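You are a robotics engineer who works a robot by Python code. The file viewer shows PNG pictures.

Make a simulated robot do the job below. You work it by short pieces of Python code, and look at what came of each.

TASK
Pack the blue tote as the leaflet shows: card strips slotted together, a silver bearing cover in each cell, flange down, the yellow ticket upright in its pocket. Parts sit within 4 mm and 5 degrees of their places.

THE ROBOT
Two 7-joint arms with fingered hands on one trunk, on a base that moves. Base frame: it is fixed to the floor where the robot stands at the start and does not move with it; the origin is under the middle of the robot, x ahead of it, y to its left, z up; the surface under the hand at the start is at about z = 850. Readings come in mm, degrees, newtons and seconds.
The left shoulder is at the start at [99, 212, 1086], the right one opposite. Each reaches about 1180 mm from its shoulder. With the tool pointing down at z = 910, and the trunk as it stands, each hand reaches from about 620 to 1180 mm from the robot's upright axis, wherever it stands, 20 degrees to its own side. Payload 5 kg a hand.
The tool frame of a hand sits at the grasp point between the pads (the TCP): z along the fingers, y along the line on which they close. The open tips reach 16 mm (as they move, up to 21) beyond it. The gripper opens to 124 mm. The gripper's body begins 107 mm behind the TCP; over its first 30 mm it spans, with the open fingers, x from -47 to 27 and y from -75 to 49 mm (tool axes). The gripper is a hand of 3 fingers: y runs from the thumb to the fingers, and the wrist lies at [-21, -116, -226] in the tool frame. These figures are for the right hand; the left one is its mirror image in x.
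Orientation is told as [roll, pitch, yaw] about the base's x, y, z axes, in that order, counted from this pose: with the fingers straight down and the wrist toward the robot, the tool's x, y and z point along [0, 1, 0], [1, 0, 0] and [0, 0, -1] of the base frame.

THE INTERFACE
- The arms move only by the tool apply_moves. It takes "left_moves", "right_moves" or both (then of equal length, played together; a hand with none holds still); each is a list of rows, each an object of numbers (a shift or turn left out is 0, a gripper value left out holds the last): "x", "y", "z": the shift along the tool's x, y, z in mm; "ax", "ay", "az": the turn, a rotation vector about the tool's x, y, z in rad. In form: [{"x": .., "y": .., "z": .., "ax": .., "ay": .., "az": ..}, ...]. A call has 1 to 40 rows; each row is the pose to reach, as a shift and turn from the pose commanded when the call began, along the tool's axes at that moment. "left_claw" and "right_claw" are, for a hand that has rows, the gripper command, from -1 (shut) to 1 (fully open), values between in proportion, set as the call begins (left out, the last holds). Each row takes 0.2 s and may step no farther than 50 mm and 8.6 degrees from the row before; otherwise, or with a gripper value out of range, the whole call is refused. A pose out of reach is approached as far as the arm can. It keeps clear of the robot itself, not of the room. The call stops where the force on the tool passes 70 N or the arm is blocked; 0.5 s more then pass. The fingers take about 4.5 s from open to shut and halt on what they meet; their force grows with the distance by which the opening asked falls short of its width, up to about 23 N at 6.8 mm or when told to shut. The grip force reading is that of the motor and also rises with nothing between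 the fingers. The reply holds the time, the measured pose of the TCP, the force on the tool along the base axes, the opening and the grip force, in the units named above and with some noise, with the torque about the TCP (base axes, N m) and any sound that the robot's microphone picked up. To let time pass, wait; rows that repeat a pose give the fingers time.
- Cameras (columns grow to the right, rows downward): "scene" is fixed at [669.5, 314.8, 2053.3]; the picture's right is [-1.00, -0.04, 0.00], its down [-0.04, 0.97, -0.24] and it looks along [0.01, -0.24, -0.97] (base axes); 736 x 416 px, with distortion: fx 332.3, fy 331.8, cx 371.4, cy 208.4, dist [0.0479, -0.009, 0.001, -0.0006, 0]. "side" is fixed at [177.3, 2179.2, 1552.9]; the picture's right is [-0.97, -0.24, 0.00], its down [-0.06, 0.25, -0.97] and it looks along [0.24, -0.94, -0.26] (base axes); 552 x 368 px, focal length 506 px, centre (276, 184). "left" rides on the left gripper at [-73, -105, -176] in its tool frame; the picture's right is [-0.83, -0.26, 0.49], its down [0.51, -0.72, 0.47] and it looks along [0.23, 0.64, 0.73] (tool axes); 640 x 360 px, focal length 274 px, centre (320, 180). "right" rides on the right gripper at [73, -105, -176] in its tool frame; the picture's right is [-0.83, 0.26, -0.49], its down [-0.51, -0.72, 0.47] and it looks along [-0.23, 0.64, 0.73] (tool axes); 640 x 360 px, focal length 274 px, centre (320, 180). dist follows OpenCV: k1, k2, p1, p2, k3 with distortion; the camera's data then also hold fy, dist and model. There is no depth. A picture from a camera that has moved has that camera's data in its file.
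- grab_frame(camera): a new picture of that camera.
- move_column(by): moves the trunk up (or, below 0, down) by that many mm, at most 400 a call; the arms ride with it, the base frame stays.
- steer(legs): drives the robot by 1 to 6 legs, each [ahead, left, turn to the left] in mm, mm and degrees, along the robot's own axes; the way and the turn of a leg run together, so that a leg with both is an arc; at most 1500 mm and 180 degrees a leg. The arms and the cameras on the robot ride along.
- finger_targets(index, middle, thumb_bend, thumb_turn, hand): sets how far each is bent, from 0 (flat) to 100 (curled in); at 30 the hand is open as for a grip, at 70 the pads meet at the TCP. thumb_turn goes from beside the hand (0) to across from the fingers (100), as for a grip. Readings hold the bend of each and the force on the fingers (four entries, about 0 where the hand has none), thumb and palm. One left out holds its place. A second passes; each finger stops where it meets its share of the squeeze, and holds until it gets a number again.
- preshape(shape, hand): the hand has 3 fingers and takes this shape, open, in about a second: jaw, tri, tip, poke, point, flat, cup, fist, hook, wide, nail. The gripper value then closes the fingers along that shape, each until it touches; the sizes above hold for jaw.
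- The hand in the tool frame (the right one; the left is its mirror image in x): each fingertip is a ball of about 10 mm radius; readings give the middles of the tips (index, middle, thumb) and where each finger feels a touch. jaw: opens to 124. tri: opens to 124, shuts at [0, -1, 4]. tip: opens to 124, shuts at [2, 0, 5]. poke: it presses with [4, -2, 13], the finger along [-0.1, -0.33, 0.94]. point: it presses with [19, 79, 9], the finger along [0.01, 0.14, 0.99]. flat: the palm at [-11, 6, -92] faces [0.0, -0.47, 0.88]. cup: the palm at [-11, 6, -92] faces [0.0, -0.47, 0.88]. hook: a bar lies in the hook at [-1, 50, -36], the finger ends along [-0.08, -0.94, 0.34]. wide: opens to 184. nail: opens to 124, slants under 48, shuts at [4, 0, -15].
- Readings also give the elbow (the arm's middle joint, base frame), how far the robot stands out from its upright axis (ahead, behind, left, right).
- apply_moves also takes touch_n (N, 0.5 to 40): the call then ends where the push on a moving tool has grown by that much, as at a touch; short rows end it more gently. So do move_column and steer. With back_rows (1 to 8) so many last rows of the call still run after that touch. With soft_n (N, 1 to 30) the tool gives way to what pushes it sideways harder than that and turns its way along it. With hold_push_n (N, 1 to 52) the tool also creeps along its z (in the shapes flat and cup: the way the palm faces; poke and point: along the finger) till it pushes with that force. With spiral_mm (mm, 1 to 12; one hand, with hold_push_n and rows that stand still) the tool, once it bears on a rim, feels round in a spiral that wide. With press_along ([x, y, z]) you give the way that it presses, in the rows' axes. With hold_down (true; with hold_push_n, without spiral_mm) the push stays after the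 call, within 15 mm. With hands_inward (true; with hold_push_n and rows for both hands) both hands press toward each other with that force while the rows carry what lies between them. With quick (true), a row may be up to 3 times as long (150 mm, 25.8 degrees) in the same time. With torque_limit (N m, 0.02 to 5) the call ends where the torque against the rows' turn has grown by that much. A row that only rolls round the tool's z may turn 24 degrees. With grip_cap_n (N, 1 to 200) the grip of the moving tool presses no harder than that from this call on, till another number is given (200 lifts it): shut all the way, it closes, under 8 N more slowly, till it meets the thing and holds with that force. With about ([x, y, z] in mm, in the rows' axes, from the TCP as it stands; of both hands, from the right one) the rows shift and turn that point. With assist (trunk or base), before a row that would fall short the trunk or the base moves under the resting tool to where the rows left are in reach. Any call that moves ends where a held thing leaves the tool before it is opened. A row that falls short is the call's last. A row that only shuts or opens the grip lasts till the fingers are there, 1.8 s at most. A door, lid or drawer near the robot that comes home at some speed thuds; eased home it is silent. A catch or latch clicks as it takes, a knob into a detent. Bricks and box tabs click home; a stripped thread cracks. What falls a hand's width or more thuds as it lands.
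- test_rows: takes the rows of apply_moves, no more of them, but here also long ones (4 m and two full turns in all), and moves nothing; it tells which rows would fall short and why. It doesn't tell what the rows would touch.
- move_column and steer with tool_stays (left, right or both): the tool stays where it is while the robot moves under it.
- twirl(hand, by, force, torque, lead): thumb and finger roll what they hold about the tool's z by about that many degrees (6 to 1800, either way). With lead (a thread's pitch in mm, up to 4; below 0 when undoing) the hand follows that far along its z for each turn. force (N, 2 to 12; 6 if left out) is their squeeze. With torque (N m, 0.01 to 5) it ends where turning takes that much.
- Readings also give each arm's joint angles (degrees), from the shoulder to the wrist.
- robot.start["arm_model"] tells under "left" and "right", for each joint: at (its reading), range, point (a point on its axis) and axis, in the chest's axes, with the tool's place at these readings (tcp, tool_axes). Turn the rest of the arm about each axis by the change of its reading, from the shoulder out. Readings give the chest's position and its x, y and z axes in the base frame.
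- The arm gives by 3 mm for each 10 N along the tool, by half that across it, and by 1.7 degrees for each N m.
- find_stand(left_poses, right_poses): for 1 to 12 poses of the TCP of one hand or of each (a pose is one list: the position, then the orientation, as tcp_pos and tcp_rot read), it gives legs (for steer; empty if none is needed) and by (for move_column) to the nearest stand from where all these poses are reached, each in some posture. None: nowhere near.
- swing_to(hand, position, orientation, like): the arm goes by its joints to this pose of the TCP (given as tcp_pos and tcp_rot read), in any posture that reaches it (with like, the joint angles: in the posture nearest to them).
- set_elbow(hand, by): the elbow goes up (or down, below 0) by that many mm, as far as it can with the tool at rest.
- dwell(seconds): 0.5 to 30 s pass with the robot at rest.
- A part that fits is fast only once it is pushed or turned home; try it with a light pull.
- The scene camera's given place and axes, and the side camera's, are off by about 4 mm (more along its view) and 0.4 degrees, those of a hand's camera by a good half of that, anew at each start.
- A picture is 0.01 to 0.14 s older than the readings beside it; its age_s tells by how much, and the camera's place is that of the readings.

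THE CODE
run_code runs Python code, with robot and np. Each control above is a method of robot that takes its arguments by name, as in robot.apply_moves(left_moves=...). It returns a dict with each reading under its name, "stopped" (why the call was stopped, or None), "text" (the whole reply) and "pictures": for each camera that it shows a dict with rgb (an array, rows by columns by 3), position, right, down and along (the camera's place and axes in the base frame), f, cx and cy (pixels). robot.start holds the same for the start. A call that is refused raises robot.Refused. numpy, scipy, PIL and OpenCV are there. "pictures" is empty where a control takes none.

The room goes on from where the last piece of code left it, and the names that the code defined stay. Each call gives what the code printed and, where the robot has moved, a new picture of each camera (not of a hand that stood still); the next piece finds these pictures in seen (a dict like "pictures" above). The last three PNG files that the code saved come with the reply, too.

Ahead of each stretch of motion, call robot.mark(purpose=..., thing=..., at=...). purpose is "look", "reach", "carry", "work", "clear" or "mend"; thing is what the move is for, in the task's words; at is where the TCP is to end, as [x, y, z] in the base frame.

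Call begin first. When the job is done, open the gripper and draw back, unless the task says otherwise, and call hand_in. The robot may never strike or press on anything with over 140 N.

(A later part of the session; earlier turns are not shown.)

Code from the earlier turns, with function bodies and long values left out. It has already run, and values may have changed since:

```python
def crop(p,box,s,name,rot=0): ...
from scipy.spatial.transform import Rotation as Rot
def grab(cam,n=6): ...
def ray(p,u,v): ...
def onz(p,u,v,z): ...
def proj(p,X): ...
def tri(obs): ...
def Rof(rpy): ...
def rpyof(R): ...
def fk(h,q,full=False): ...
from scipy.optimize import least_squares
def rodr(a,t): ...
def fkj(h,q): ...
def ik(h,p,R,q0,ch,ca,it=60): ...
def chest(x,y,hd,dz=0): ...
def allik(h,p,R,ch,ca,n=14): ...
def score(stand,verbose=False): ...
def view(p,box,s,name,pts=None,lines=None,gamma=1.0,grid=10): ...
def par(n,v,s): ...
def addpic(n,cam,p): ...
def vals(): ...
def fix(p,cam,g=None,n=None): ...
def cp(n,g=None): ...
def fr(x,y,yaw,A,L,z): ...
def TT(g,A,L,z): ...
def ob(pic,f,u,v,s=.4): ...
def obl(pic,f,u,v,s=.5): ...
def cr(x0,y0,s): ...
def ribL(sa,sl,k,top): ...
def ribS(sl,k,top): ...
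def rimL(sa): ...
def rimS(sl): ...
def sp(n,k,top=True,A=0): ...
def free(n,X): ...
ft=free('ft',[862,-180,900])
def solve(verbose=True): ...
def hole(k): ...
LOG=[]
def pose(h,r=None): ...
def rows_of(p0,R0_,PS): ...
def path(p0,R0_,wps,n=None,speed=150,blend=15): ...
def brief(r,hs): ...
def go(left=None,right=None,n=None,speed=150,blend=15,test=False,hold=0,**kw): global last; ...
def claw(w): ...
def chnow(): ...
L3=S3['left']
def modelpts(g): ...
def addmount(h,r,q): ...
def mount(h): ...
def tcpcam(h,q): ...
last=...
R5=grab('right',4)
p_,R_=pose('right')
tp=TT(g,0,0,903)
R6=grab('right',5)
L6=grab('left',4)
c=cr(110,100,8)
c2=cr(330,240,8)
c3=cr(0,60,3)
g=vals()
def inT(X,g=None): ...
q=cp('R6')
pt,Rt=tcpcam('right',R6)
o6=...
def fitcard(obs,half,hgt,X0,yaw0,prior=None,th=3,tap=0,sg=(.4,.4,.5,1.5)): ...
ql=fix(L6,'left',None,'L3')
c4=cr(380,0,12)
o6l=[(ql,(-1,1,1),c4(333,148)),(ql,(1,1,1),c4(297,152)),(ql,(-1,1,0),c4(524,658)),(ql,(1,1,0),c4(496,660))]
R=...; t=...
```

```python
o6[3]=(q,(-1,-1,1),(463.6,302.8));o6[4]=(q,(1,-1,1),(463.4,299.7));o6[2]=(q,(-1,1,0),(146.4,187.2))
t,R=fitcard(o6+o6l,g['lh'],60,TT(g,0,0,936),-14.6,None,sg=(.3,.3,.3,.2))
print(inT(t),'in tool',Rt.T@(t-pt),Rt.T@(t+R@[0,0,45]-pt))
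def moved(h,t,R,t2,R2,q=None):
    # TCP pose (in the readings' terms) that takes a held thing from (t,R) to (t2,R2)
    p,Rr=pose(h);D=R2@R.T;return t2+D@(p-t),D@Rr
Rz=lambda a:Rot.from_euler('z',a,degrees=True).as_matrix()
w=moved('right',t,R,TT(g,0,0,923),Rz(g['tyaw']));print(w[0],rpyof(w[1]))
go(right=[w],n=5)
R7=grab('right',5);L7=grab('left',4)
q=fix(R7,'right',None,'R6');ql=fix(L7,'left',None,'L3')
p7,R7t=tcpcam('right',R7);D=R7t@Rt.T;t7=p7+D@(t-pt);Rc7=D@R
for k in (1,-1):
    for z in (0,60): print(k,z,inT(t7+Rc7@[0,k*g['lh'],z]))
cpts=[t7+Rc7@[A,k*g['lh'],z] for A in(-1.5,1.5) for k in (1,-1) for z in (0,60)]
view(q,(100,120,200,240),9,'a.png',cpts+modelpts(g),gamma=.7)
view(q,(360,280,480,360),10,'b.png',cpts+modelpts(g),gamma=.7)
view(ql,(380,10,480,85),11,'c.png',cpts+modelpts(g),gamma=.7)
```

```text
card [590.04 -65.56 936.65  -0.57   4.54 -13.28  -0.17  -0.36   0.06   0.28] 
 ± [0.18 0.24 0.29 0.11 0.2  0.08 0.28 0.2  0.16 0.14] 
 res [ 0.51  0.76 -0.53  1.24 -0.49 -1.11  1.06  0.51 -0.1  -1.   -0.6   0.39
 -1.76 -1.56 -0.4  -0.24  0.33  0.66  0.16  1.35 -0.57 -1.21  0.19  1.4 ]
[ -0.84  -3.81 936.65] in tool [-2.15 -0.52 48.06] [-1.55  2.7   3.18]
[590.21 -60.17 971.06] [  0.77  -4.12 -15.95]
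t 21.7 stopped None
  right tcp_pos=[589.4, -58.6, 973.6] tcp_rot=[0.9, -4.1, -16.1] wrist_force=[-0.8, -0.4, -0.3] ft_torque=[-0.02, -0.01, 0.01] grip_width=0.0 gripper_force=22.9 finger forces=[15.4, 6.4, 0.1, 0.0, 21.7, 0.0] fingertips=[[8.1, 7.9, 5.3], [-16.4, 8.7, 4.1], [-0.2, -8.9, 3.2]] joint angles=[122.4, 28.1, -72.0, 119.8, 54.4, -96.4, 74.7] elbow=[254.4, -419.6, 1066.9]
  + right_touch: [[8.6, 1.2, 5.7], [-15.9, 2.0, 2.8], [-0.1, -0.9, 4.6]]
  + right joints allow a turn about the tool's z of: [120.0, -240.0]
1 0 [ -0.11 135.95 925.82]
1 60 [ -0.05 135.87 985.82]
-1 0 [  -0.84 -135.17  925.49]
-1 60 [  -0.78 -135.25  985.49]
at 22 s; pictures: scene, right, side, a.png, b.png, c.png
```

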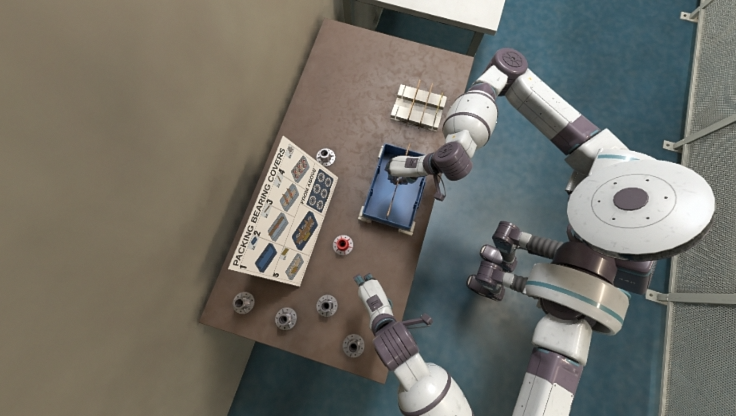

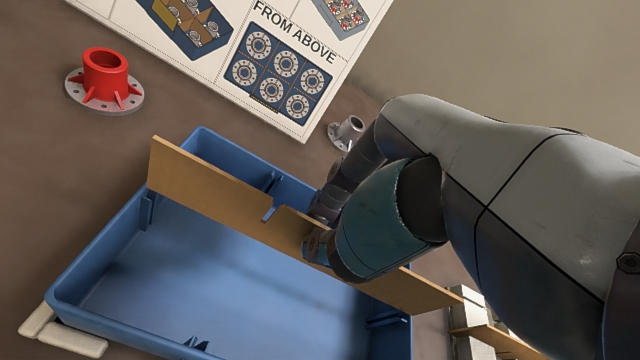

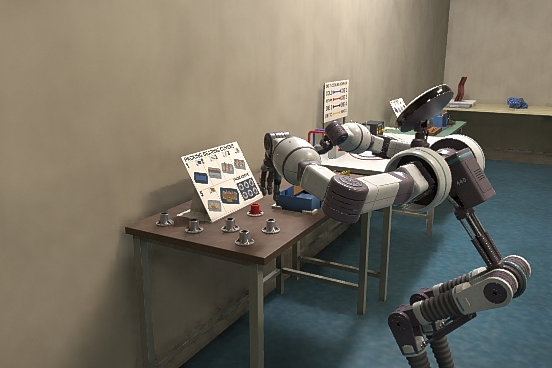

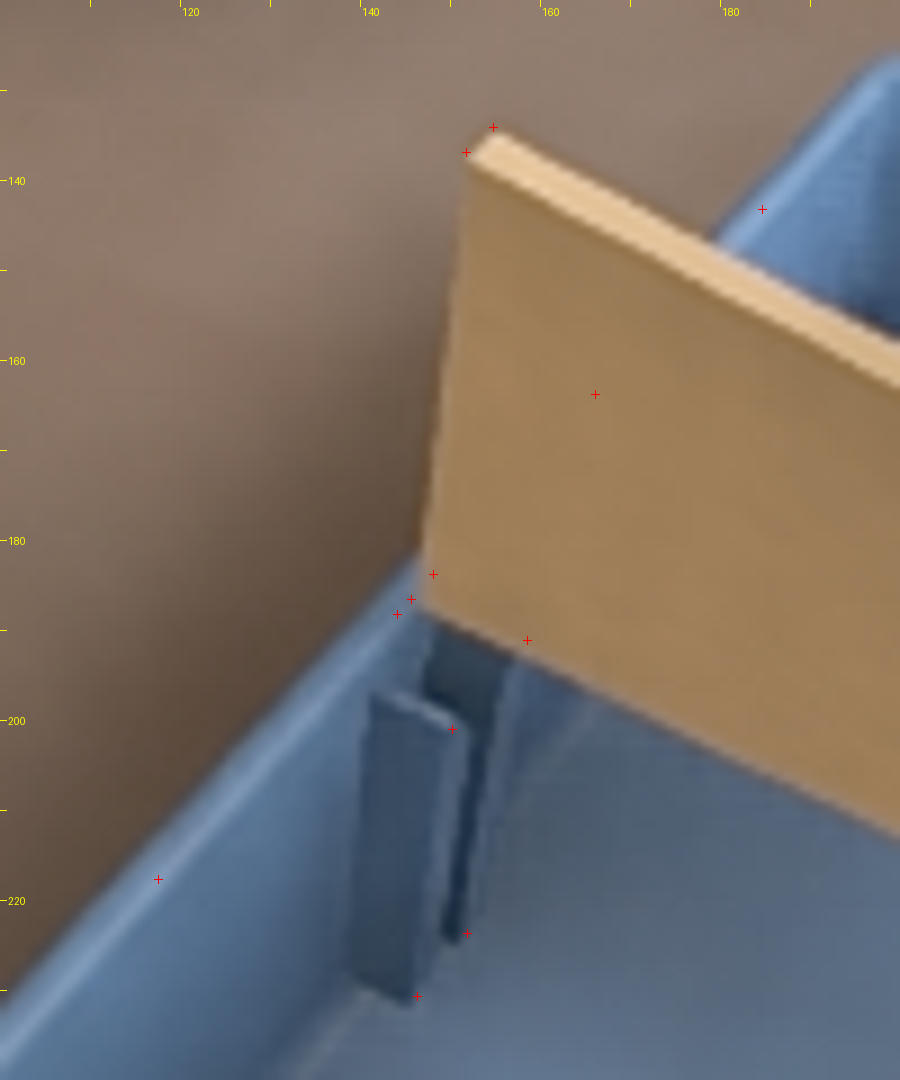

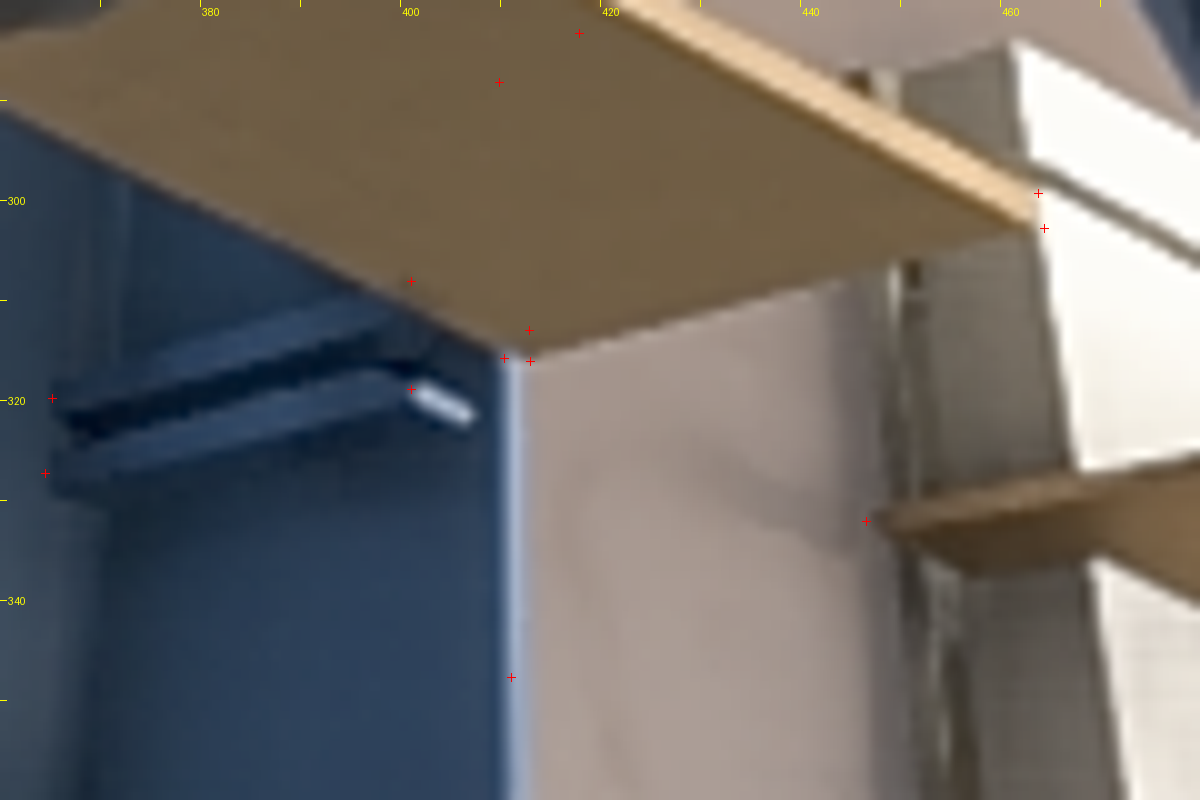

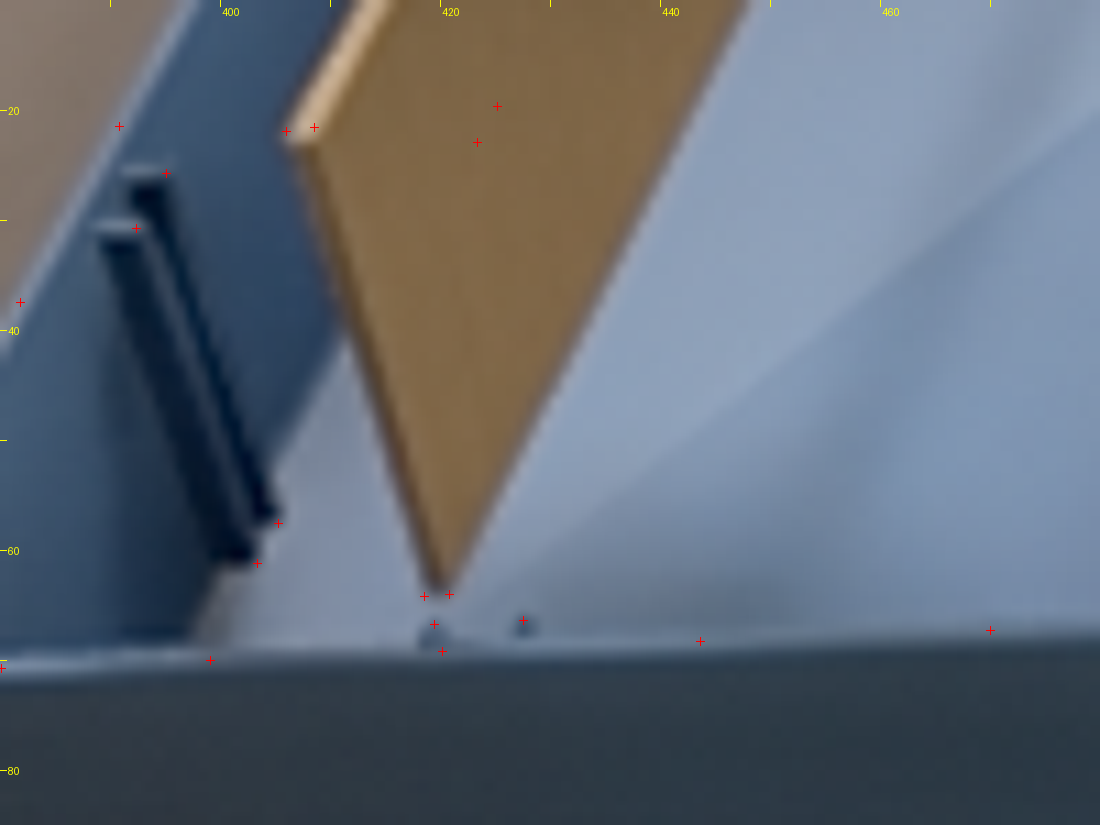

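```python
p_,R_=pose('right')
go(right=[(p_+Rz(g['tyaw'])@[0.4,-0.3,-20],None)],n=6,touch_n=2.5)
R8=grab('right',3)
def carried(h,q0,q1,t,R):
    p0,Ra=tcpcam(h,q0);p1,Rb=tcpcam(h,q1);D=Rb@Ra.T;return p1+D@(t-p0),D@R
def showcard(qraw,t1,R1_,half,hg=60,box=(100,110,490,360),s=4):
    for k in (1,-1): print(k,inT(t1+R1_@[0,k*half,0]),inT(t1+R1_@[0,k*half,hg]))
    view(fix(qraw,'right'),box,s,'a.png',[t1+R1_@[-1.5,k*half,z] for k in (1,-1) for z in (0,hg)],gamma=.7)
showcard(R8,*carried('right',R6,R8,t,R),g['lh'])
```

```text
t 23.2 stopped None
  right tcp_pos=[590.7, -59.8, 952.8] tcp_rot=[1.0, -4.4, -16.1] wrist_force=[0.8, 0.5, 0.0] ft_torque=[-0.02, 0.01, 0.0] grip_width=0.0 gripper_force=23.2 finger forces=[15.2, 6.6, 0.0, 0.0, 22.2, 0.0] fingertips=[[8.1, 7.9, 5.3], [-16.4, 8.7, 4.1], [-0.2, -8.9, 3.2]] joint angles=[121.2, 28.7, -73.6, 120.4, 52.3, -94.9, 75.5] elbow=[249.8, -422.1, 1055.6]
  + right_touch: [[7.5, 0.4, 5.1], [-15.9, 1.8, 2.8], [0.0, -0.7, 3.8]]
  + right joints allow a turn about the tool's z of: [100.0, -240.0]
1 [  0.79 136.34 904.77] [  0.51 135.99 964.77]
-1 [  -0.33 -134.77  903.19] [  -0.62 -135.12  963.19]
at 23 s; pictures: scene, right, side, a.png
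```

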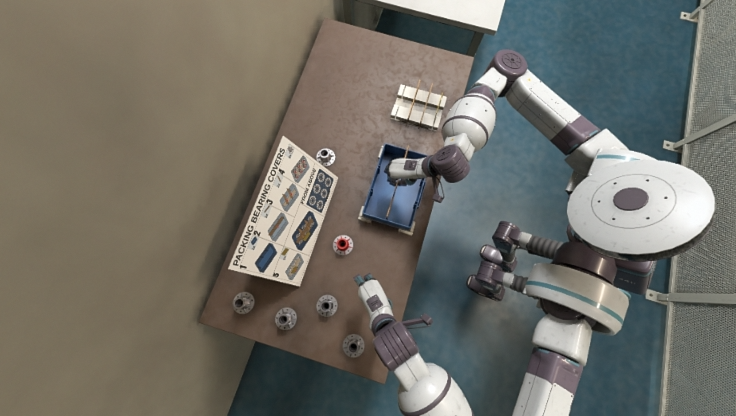

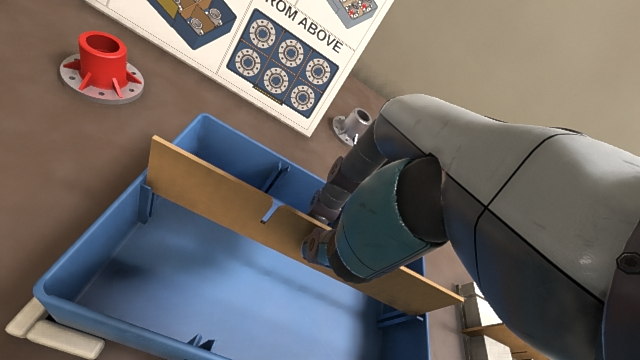

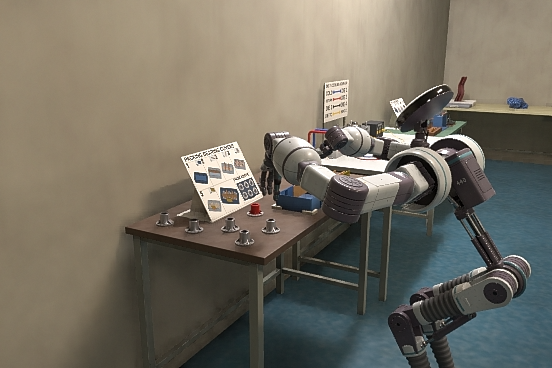

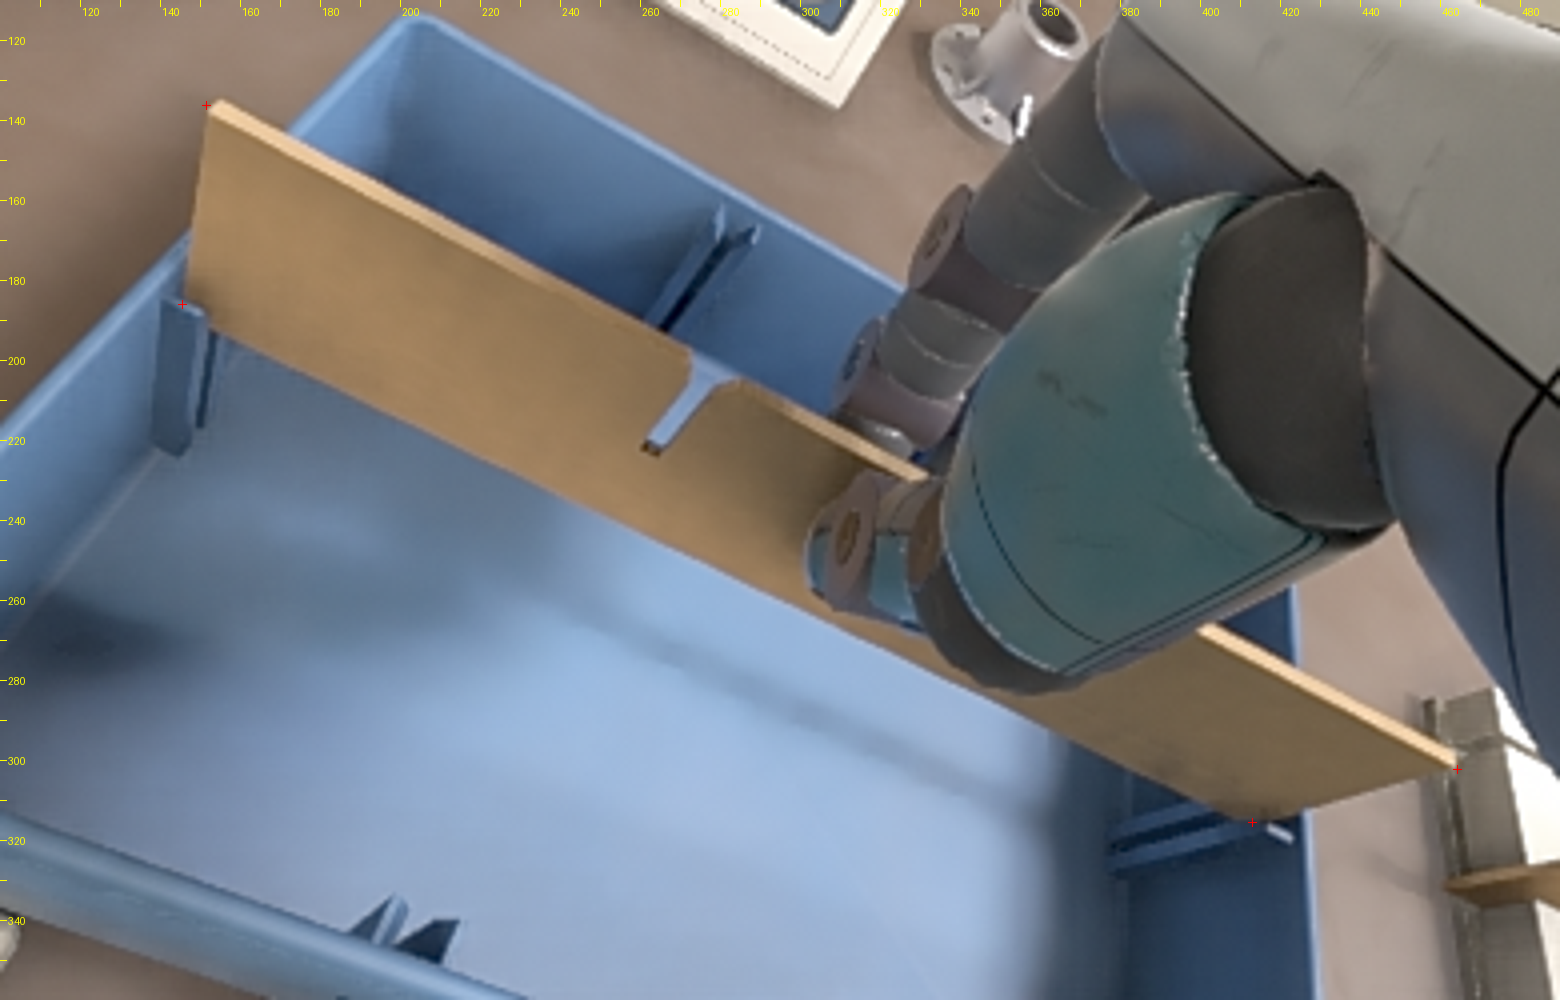

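```python
t8,Rc8=carried('right',R6,R8,t,R)
w=moved('right',t8,Rc8,TT(g,0,0.2,851),Rz(g['tyaw']));print(w[0],rpyof(w[1]))
go(right=[w],n=14,touch_n=4)
R9=grab('right',3)
showcard(R9,*carried('right',R6,R9,t,R),g['lh'])
```

```text
[590.62 -60.1  899.82] [  0.66  -4.14 -15.84]
t 26.3 stopped stopped in row 13 (right hand): the force on the tool changed by as much as was asked; the commanded pose now lies on the row's line, as far along as the tool got
  right tcp_pos=[591.6, -63.1, 906.9] tcp_rot=[0.6, -3.8, -16.6] wrist_force=[0.1, -4.7, 0.3] ft_torque=[-0.15, 0.05, -0.19] grip_width=0.0 gripper_force=23.3 finger forces=[22.8, 5.1, 0.0, 0.1, 26.8, 0.1] fingertips=[[17.8, 6.4, 5.1], [-15.4, 7.6, 3.5], [5.0, -10.4, 3.8]] joint angles=[118.0, 29.2, -76.3, 120.7, 48.3, -93.3, 76.4] elbow=[244.5, -425.7, 1033.5]
  + right_touch: [[16.8, -0.6, 3.9], [-14.7, 1.3, 3.4], [5.7, -2.9, 3.6]]
  + right joints allow a turn about the tool's z of: [100.0, -240.0]
  + stopped in row 13 (right hand): the force on the tool changed by as much as was asked; the commanded pose now lies on the row's line, as far along as the tool got
1 [  4.81 132.8  859.52] [  4.87 133.02 919.52]
-1 [   1.64 -138.3   860.52] [   1.7  -138.07  920.52]
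at 26 s; pictures: scene, right, side, a.png
```

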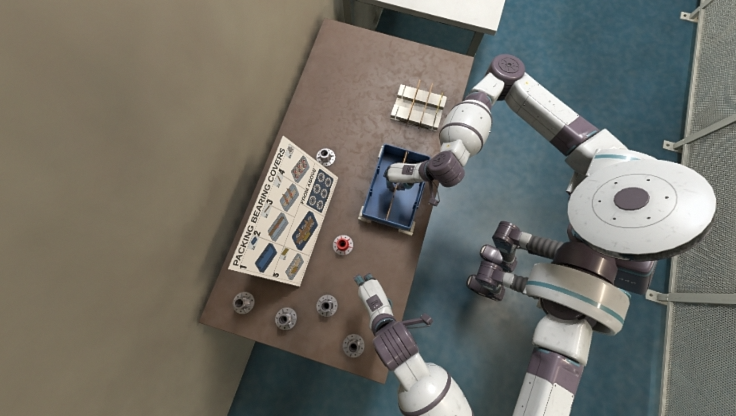

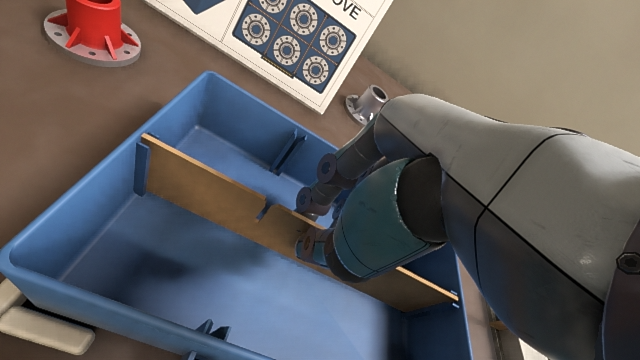

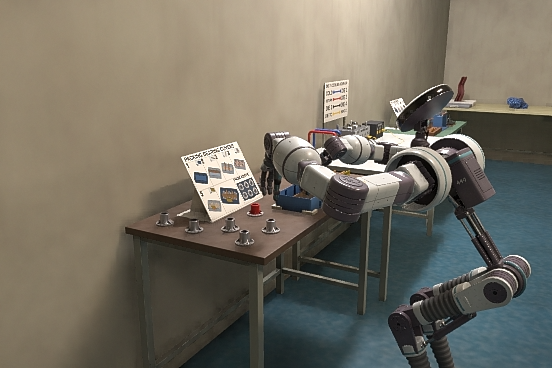

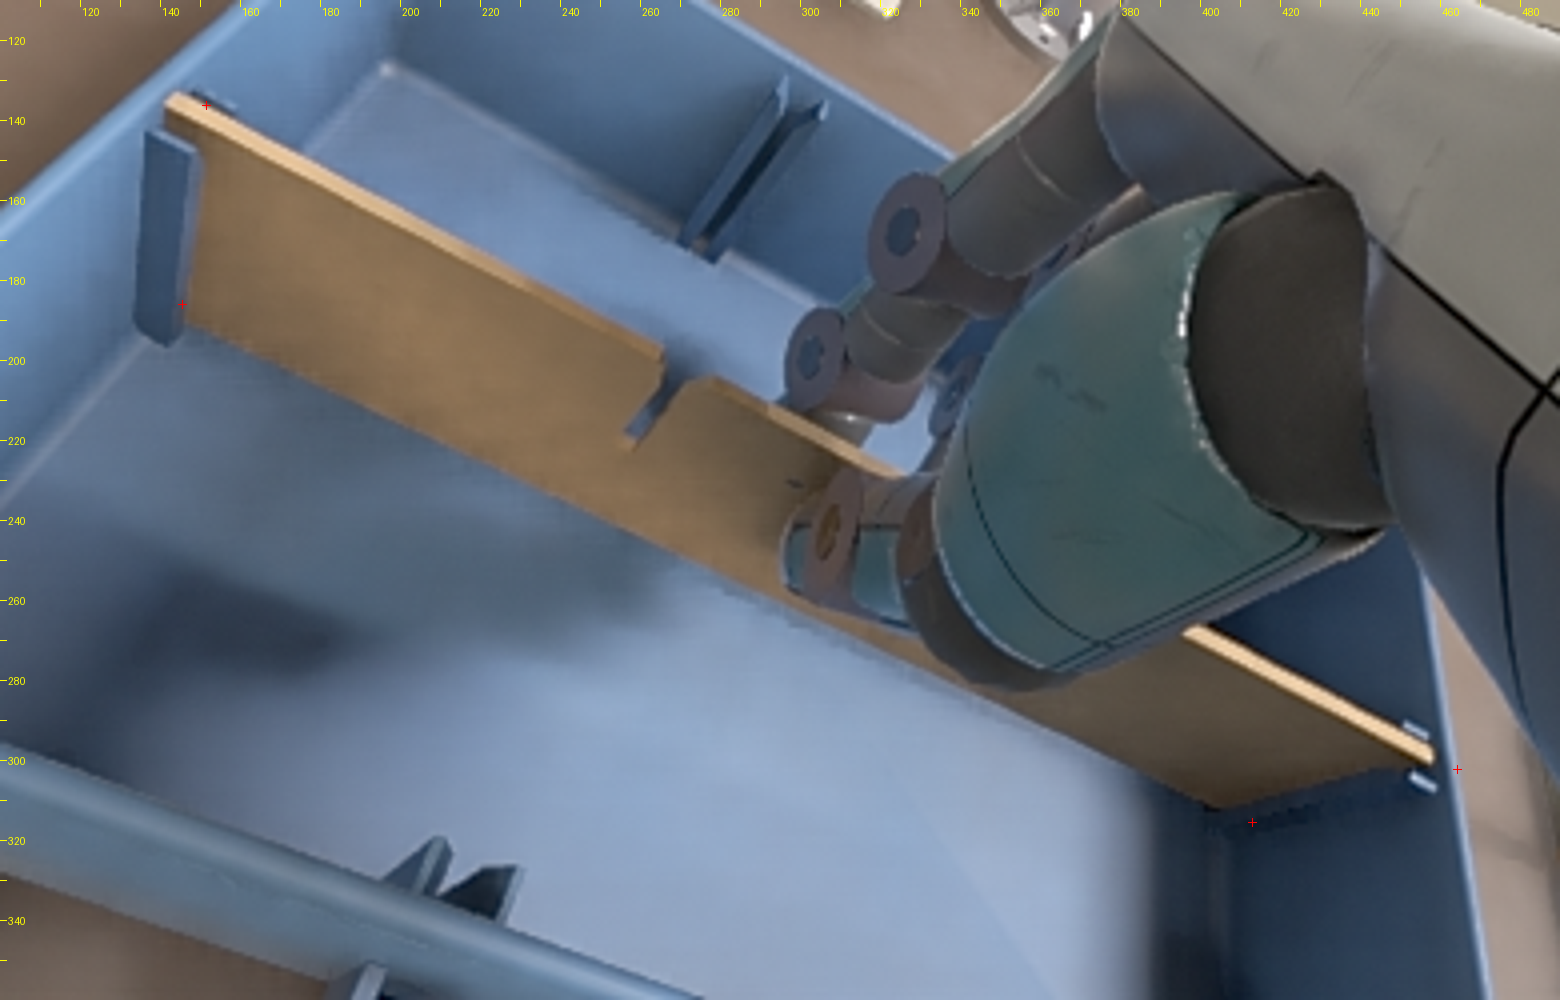

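```python
p_,R_=pose('right')
go(right=[(p_+[0,0,-8],None)],n=4,touch_n=6,grip_cap_n=10)
R10=grab('right',3)
showcard(R10,TT(g,0,0,853.8),Rz(g['tyaw']),g['lh'])
```

```text
t 28.0 stopped stopped in row 4 (right hand): the force on the tool changed by as much as was asked; the commanded pose now lies on the row's line, as far along as the tool got
  right tcp_pos=[591.3, -61.3, 903.8] tcp_rot=[0.6, -4.0, -16.1] wrist_force=[0.5, 0.1, 0.5] ft_torque=[0.0, 0.01, -0.07] grip_width=0.0 gripper_force=10.1 finger forces=[8.5, 2.3, 0.0, 0.0, 10.3, 0.0] fingertips=[[9.2, 7.6, 4.7], [-15.1, 10.5, 5.6], [0.7, -9.9, 4.0]] joint angles=[117.5, 29.2, -76.4, 120.9, 47.9, -93.0, 76.1] elbow=[246.3, -426.9, 1028.3]
  + right_touch: [[8.6, 1.7, 4.8], [-14.9, 1.6, 3.7], [0.8, -1.5, 4.1]]
  + right joints allow a turn about the tool's z of: [130.0, -240.0]
  + stopped in row 4 (right hand): the force on the tool changed by as much as was asked; the commanded pose now lies on the row's line, as far along as the tool got
1 [  0.   135.56 853.8 ] [  0.   135.56 913.8 ]
-1 [  -0.   -135.56  853.8 ] [  -0.   -135.56  913.8 ]
at 28 s; pictures: scene, right, side, a.png
```

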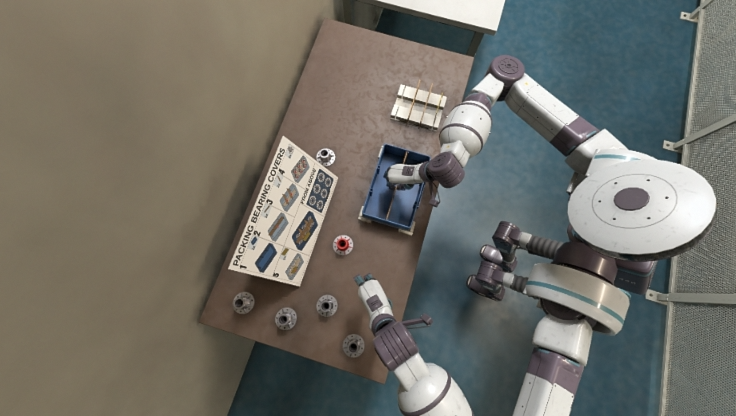

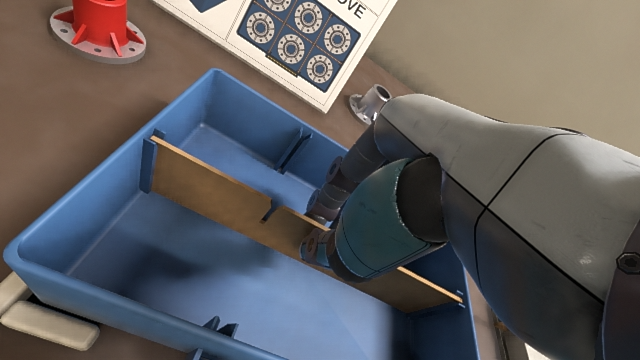

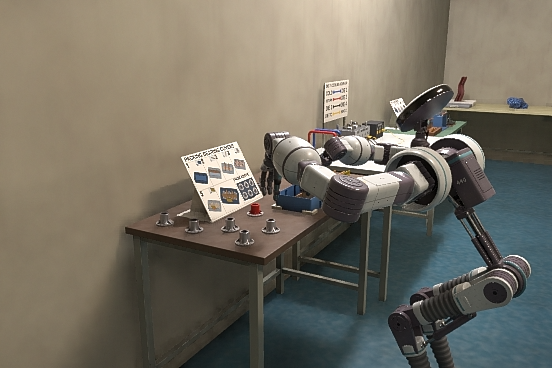

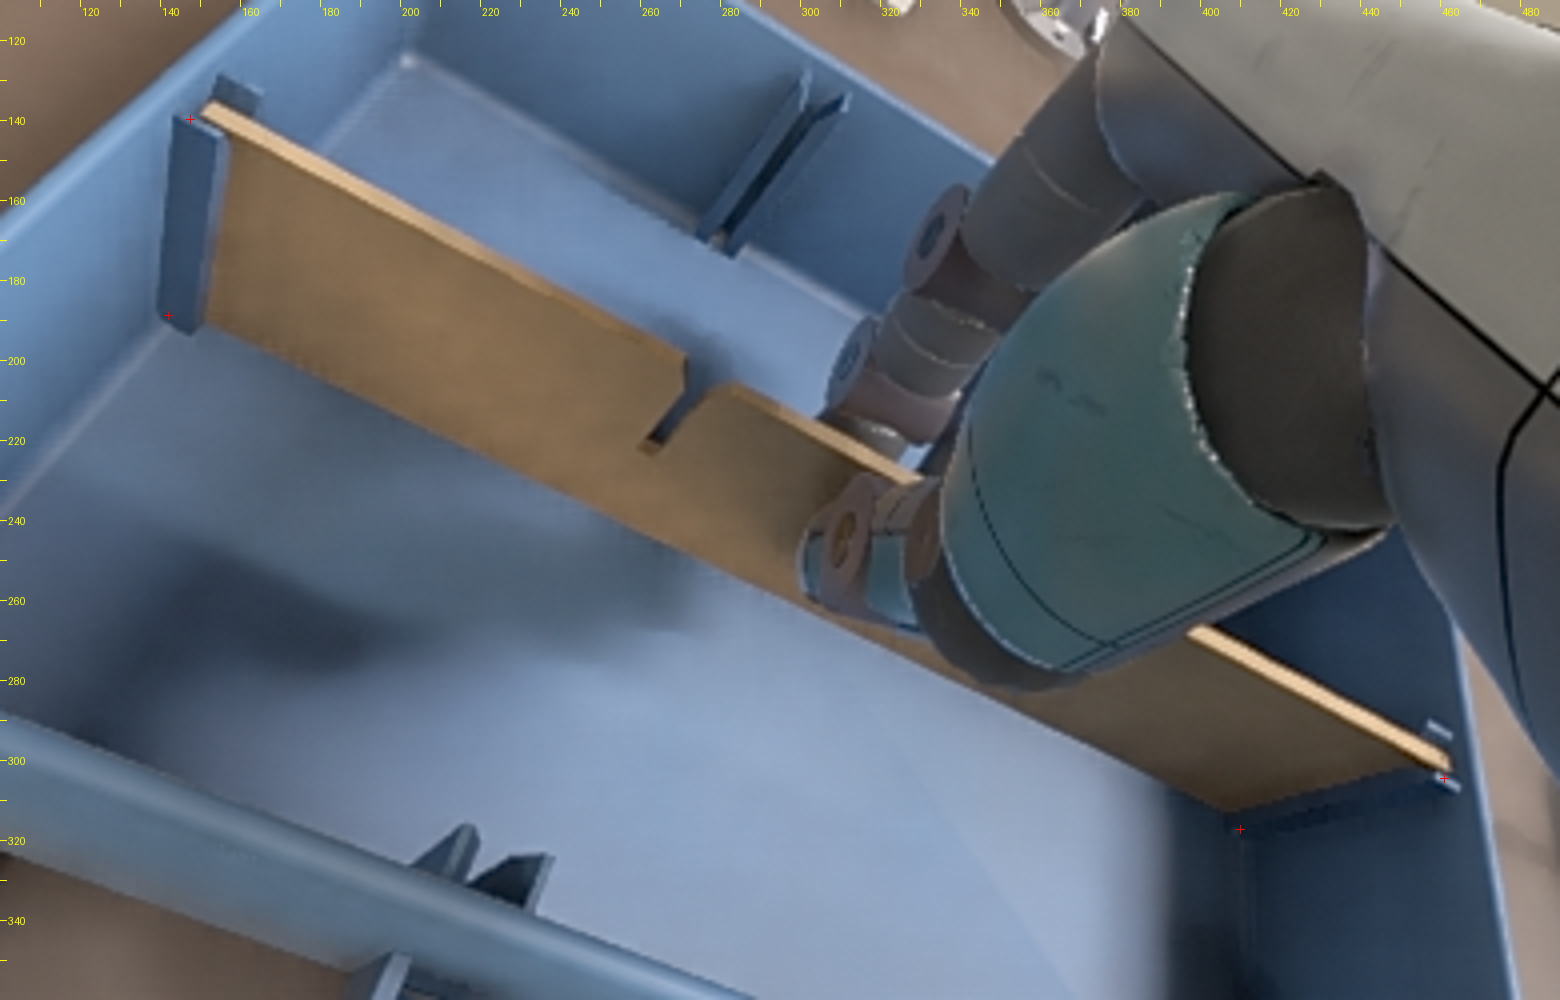

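```python
robot.mark(purpose='clear',thing='long card strip',at=[591,-61,960])
last=robot.apply_moves(right_moves=[{}],right_claw=claw(18));LOG.append(last);brief(last,['right'])
R11=grab('right',5);L11=grab('left',4);addmount('right',last,R11)
g=vals();mp=modelpts(g)
view(fix(R11,'right'),(0,55,330,360),5,'a.png',mp,gamma=.6)
view(fix(R11,'right'),(380,240,500,360),8,'b.png',mp,gamma=.6)
view(fix(L11,'left'),(355,0,555,125),7,'c.png',mp,gamma=.6)
```

```text
t 29.3 stopped None
  right tcp_pos=[591.3, -61.2, 903.3] tcp_rot=[0.6, -3.8, -16.0] wrist_force=[-0.1, -0.9, 0.0] ft_torque=[-0.01, -0.01, -0.01] grip_width=16.9 gripper_force=0.0 finger forces=[0.0, 0.0, 0.1, 0.0, 0.1, 0.1] fingertips=[[9.8, 18.7, 5.3], [-14.4, 18.5, 4.7], [0.2, -19.8, 4.3]] joint angles=[117.5, 29.2, -76.4, 120.9, 47.9, -93.0, 76.1] elbow=[246.3, -426.9, 1028.3]
  + left_mean force: [-0.13, -0.22, -0.06]
  + right_mean force: [0.06, 0.22, 0.59]
  + right joints allow a turn about the tool's z of: [130.0, -240.0]
at 29 s; pictures: scene, right, side, a.png, b.png, c.png
```

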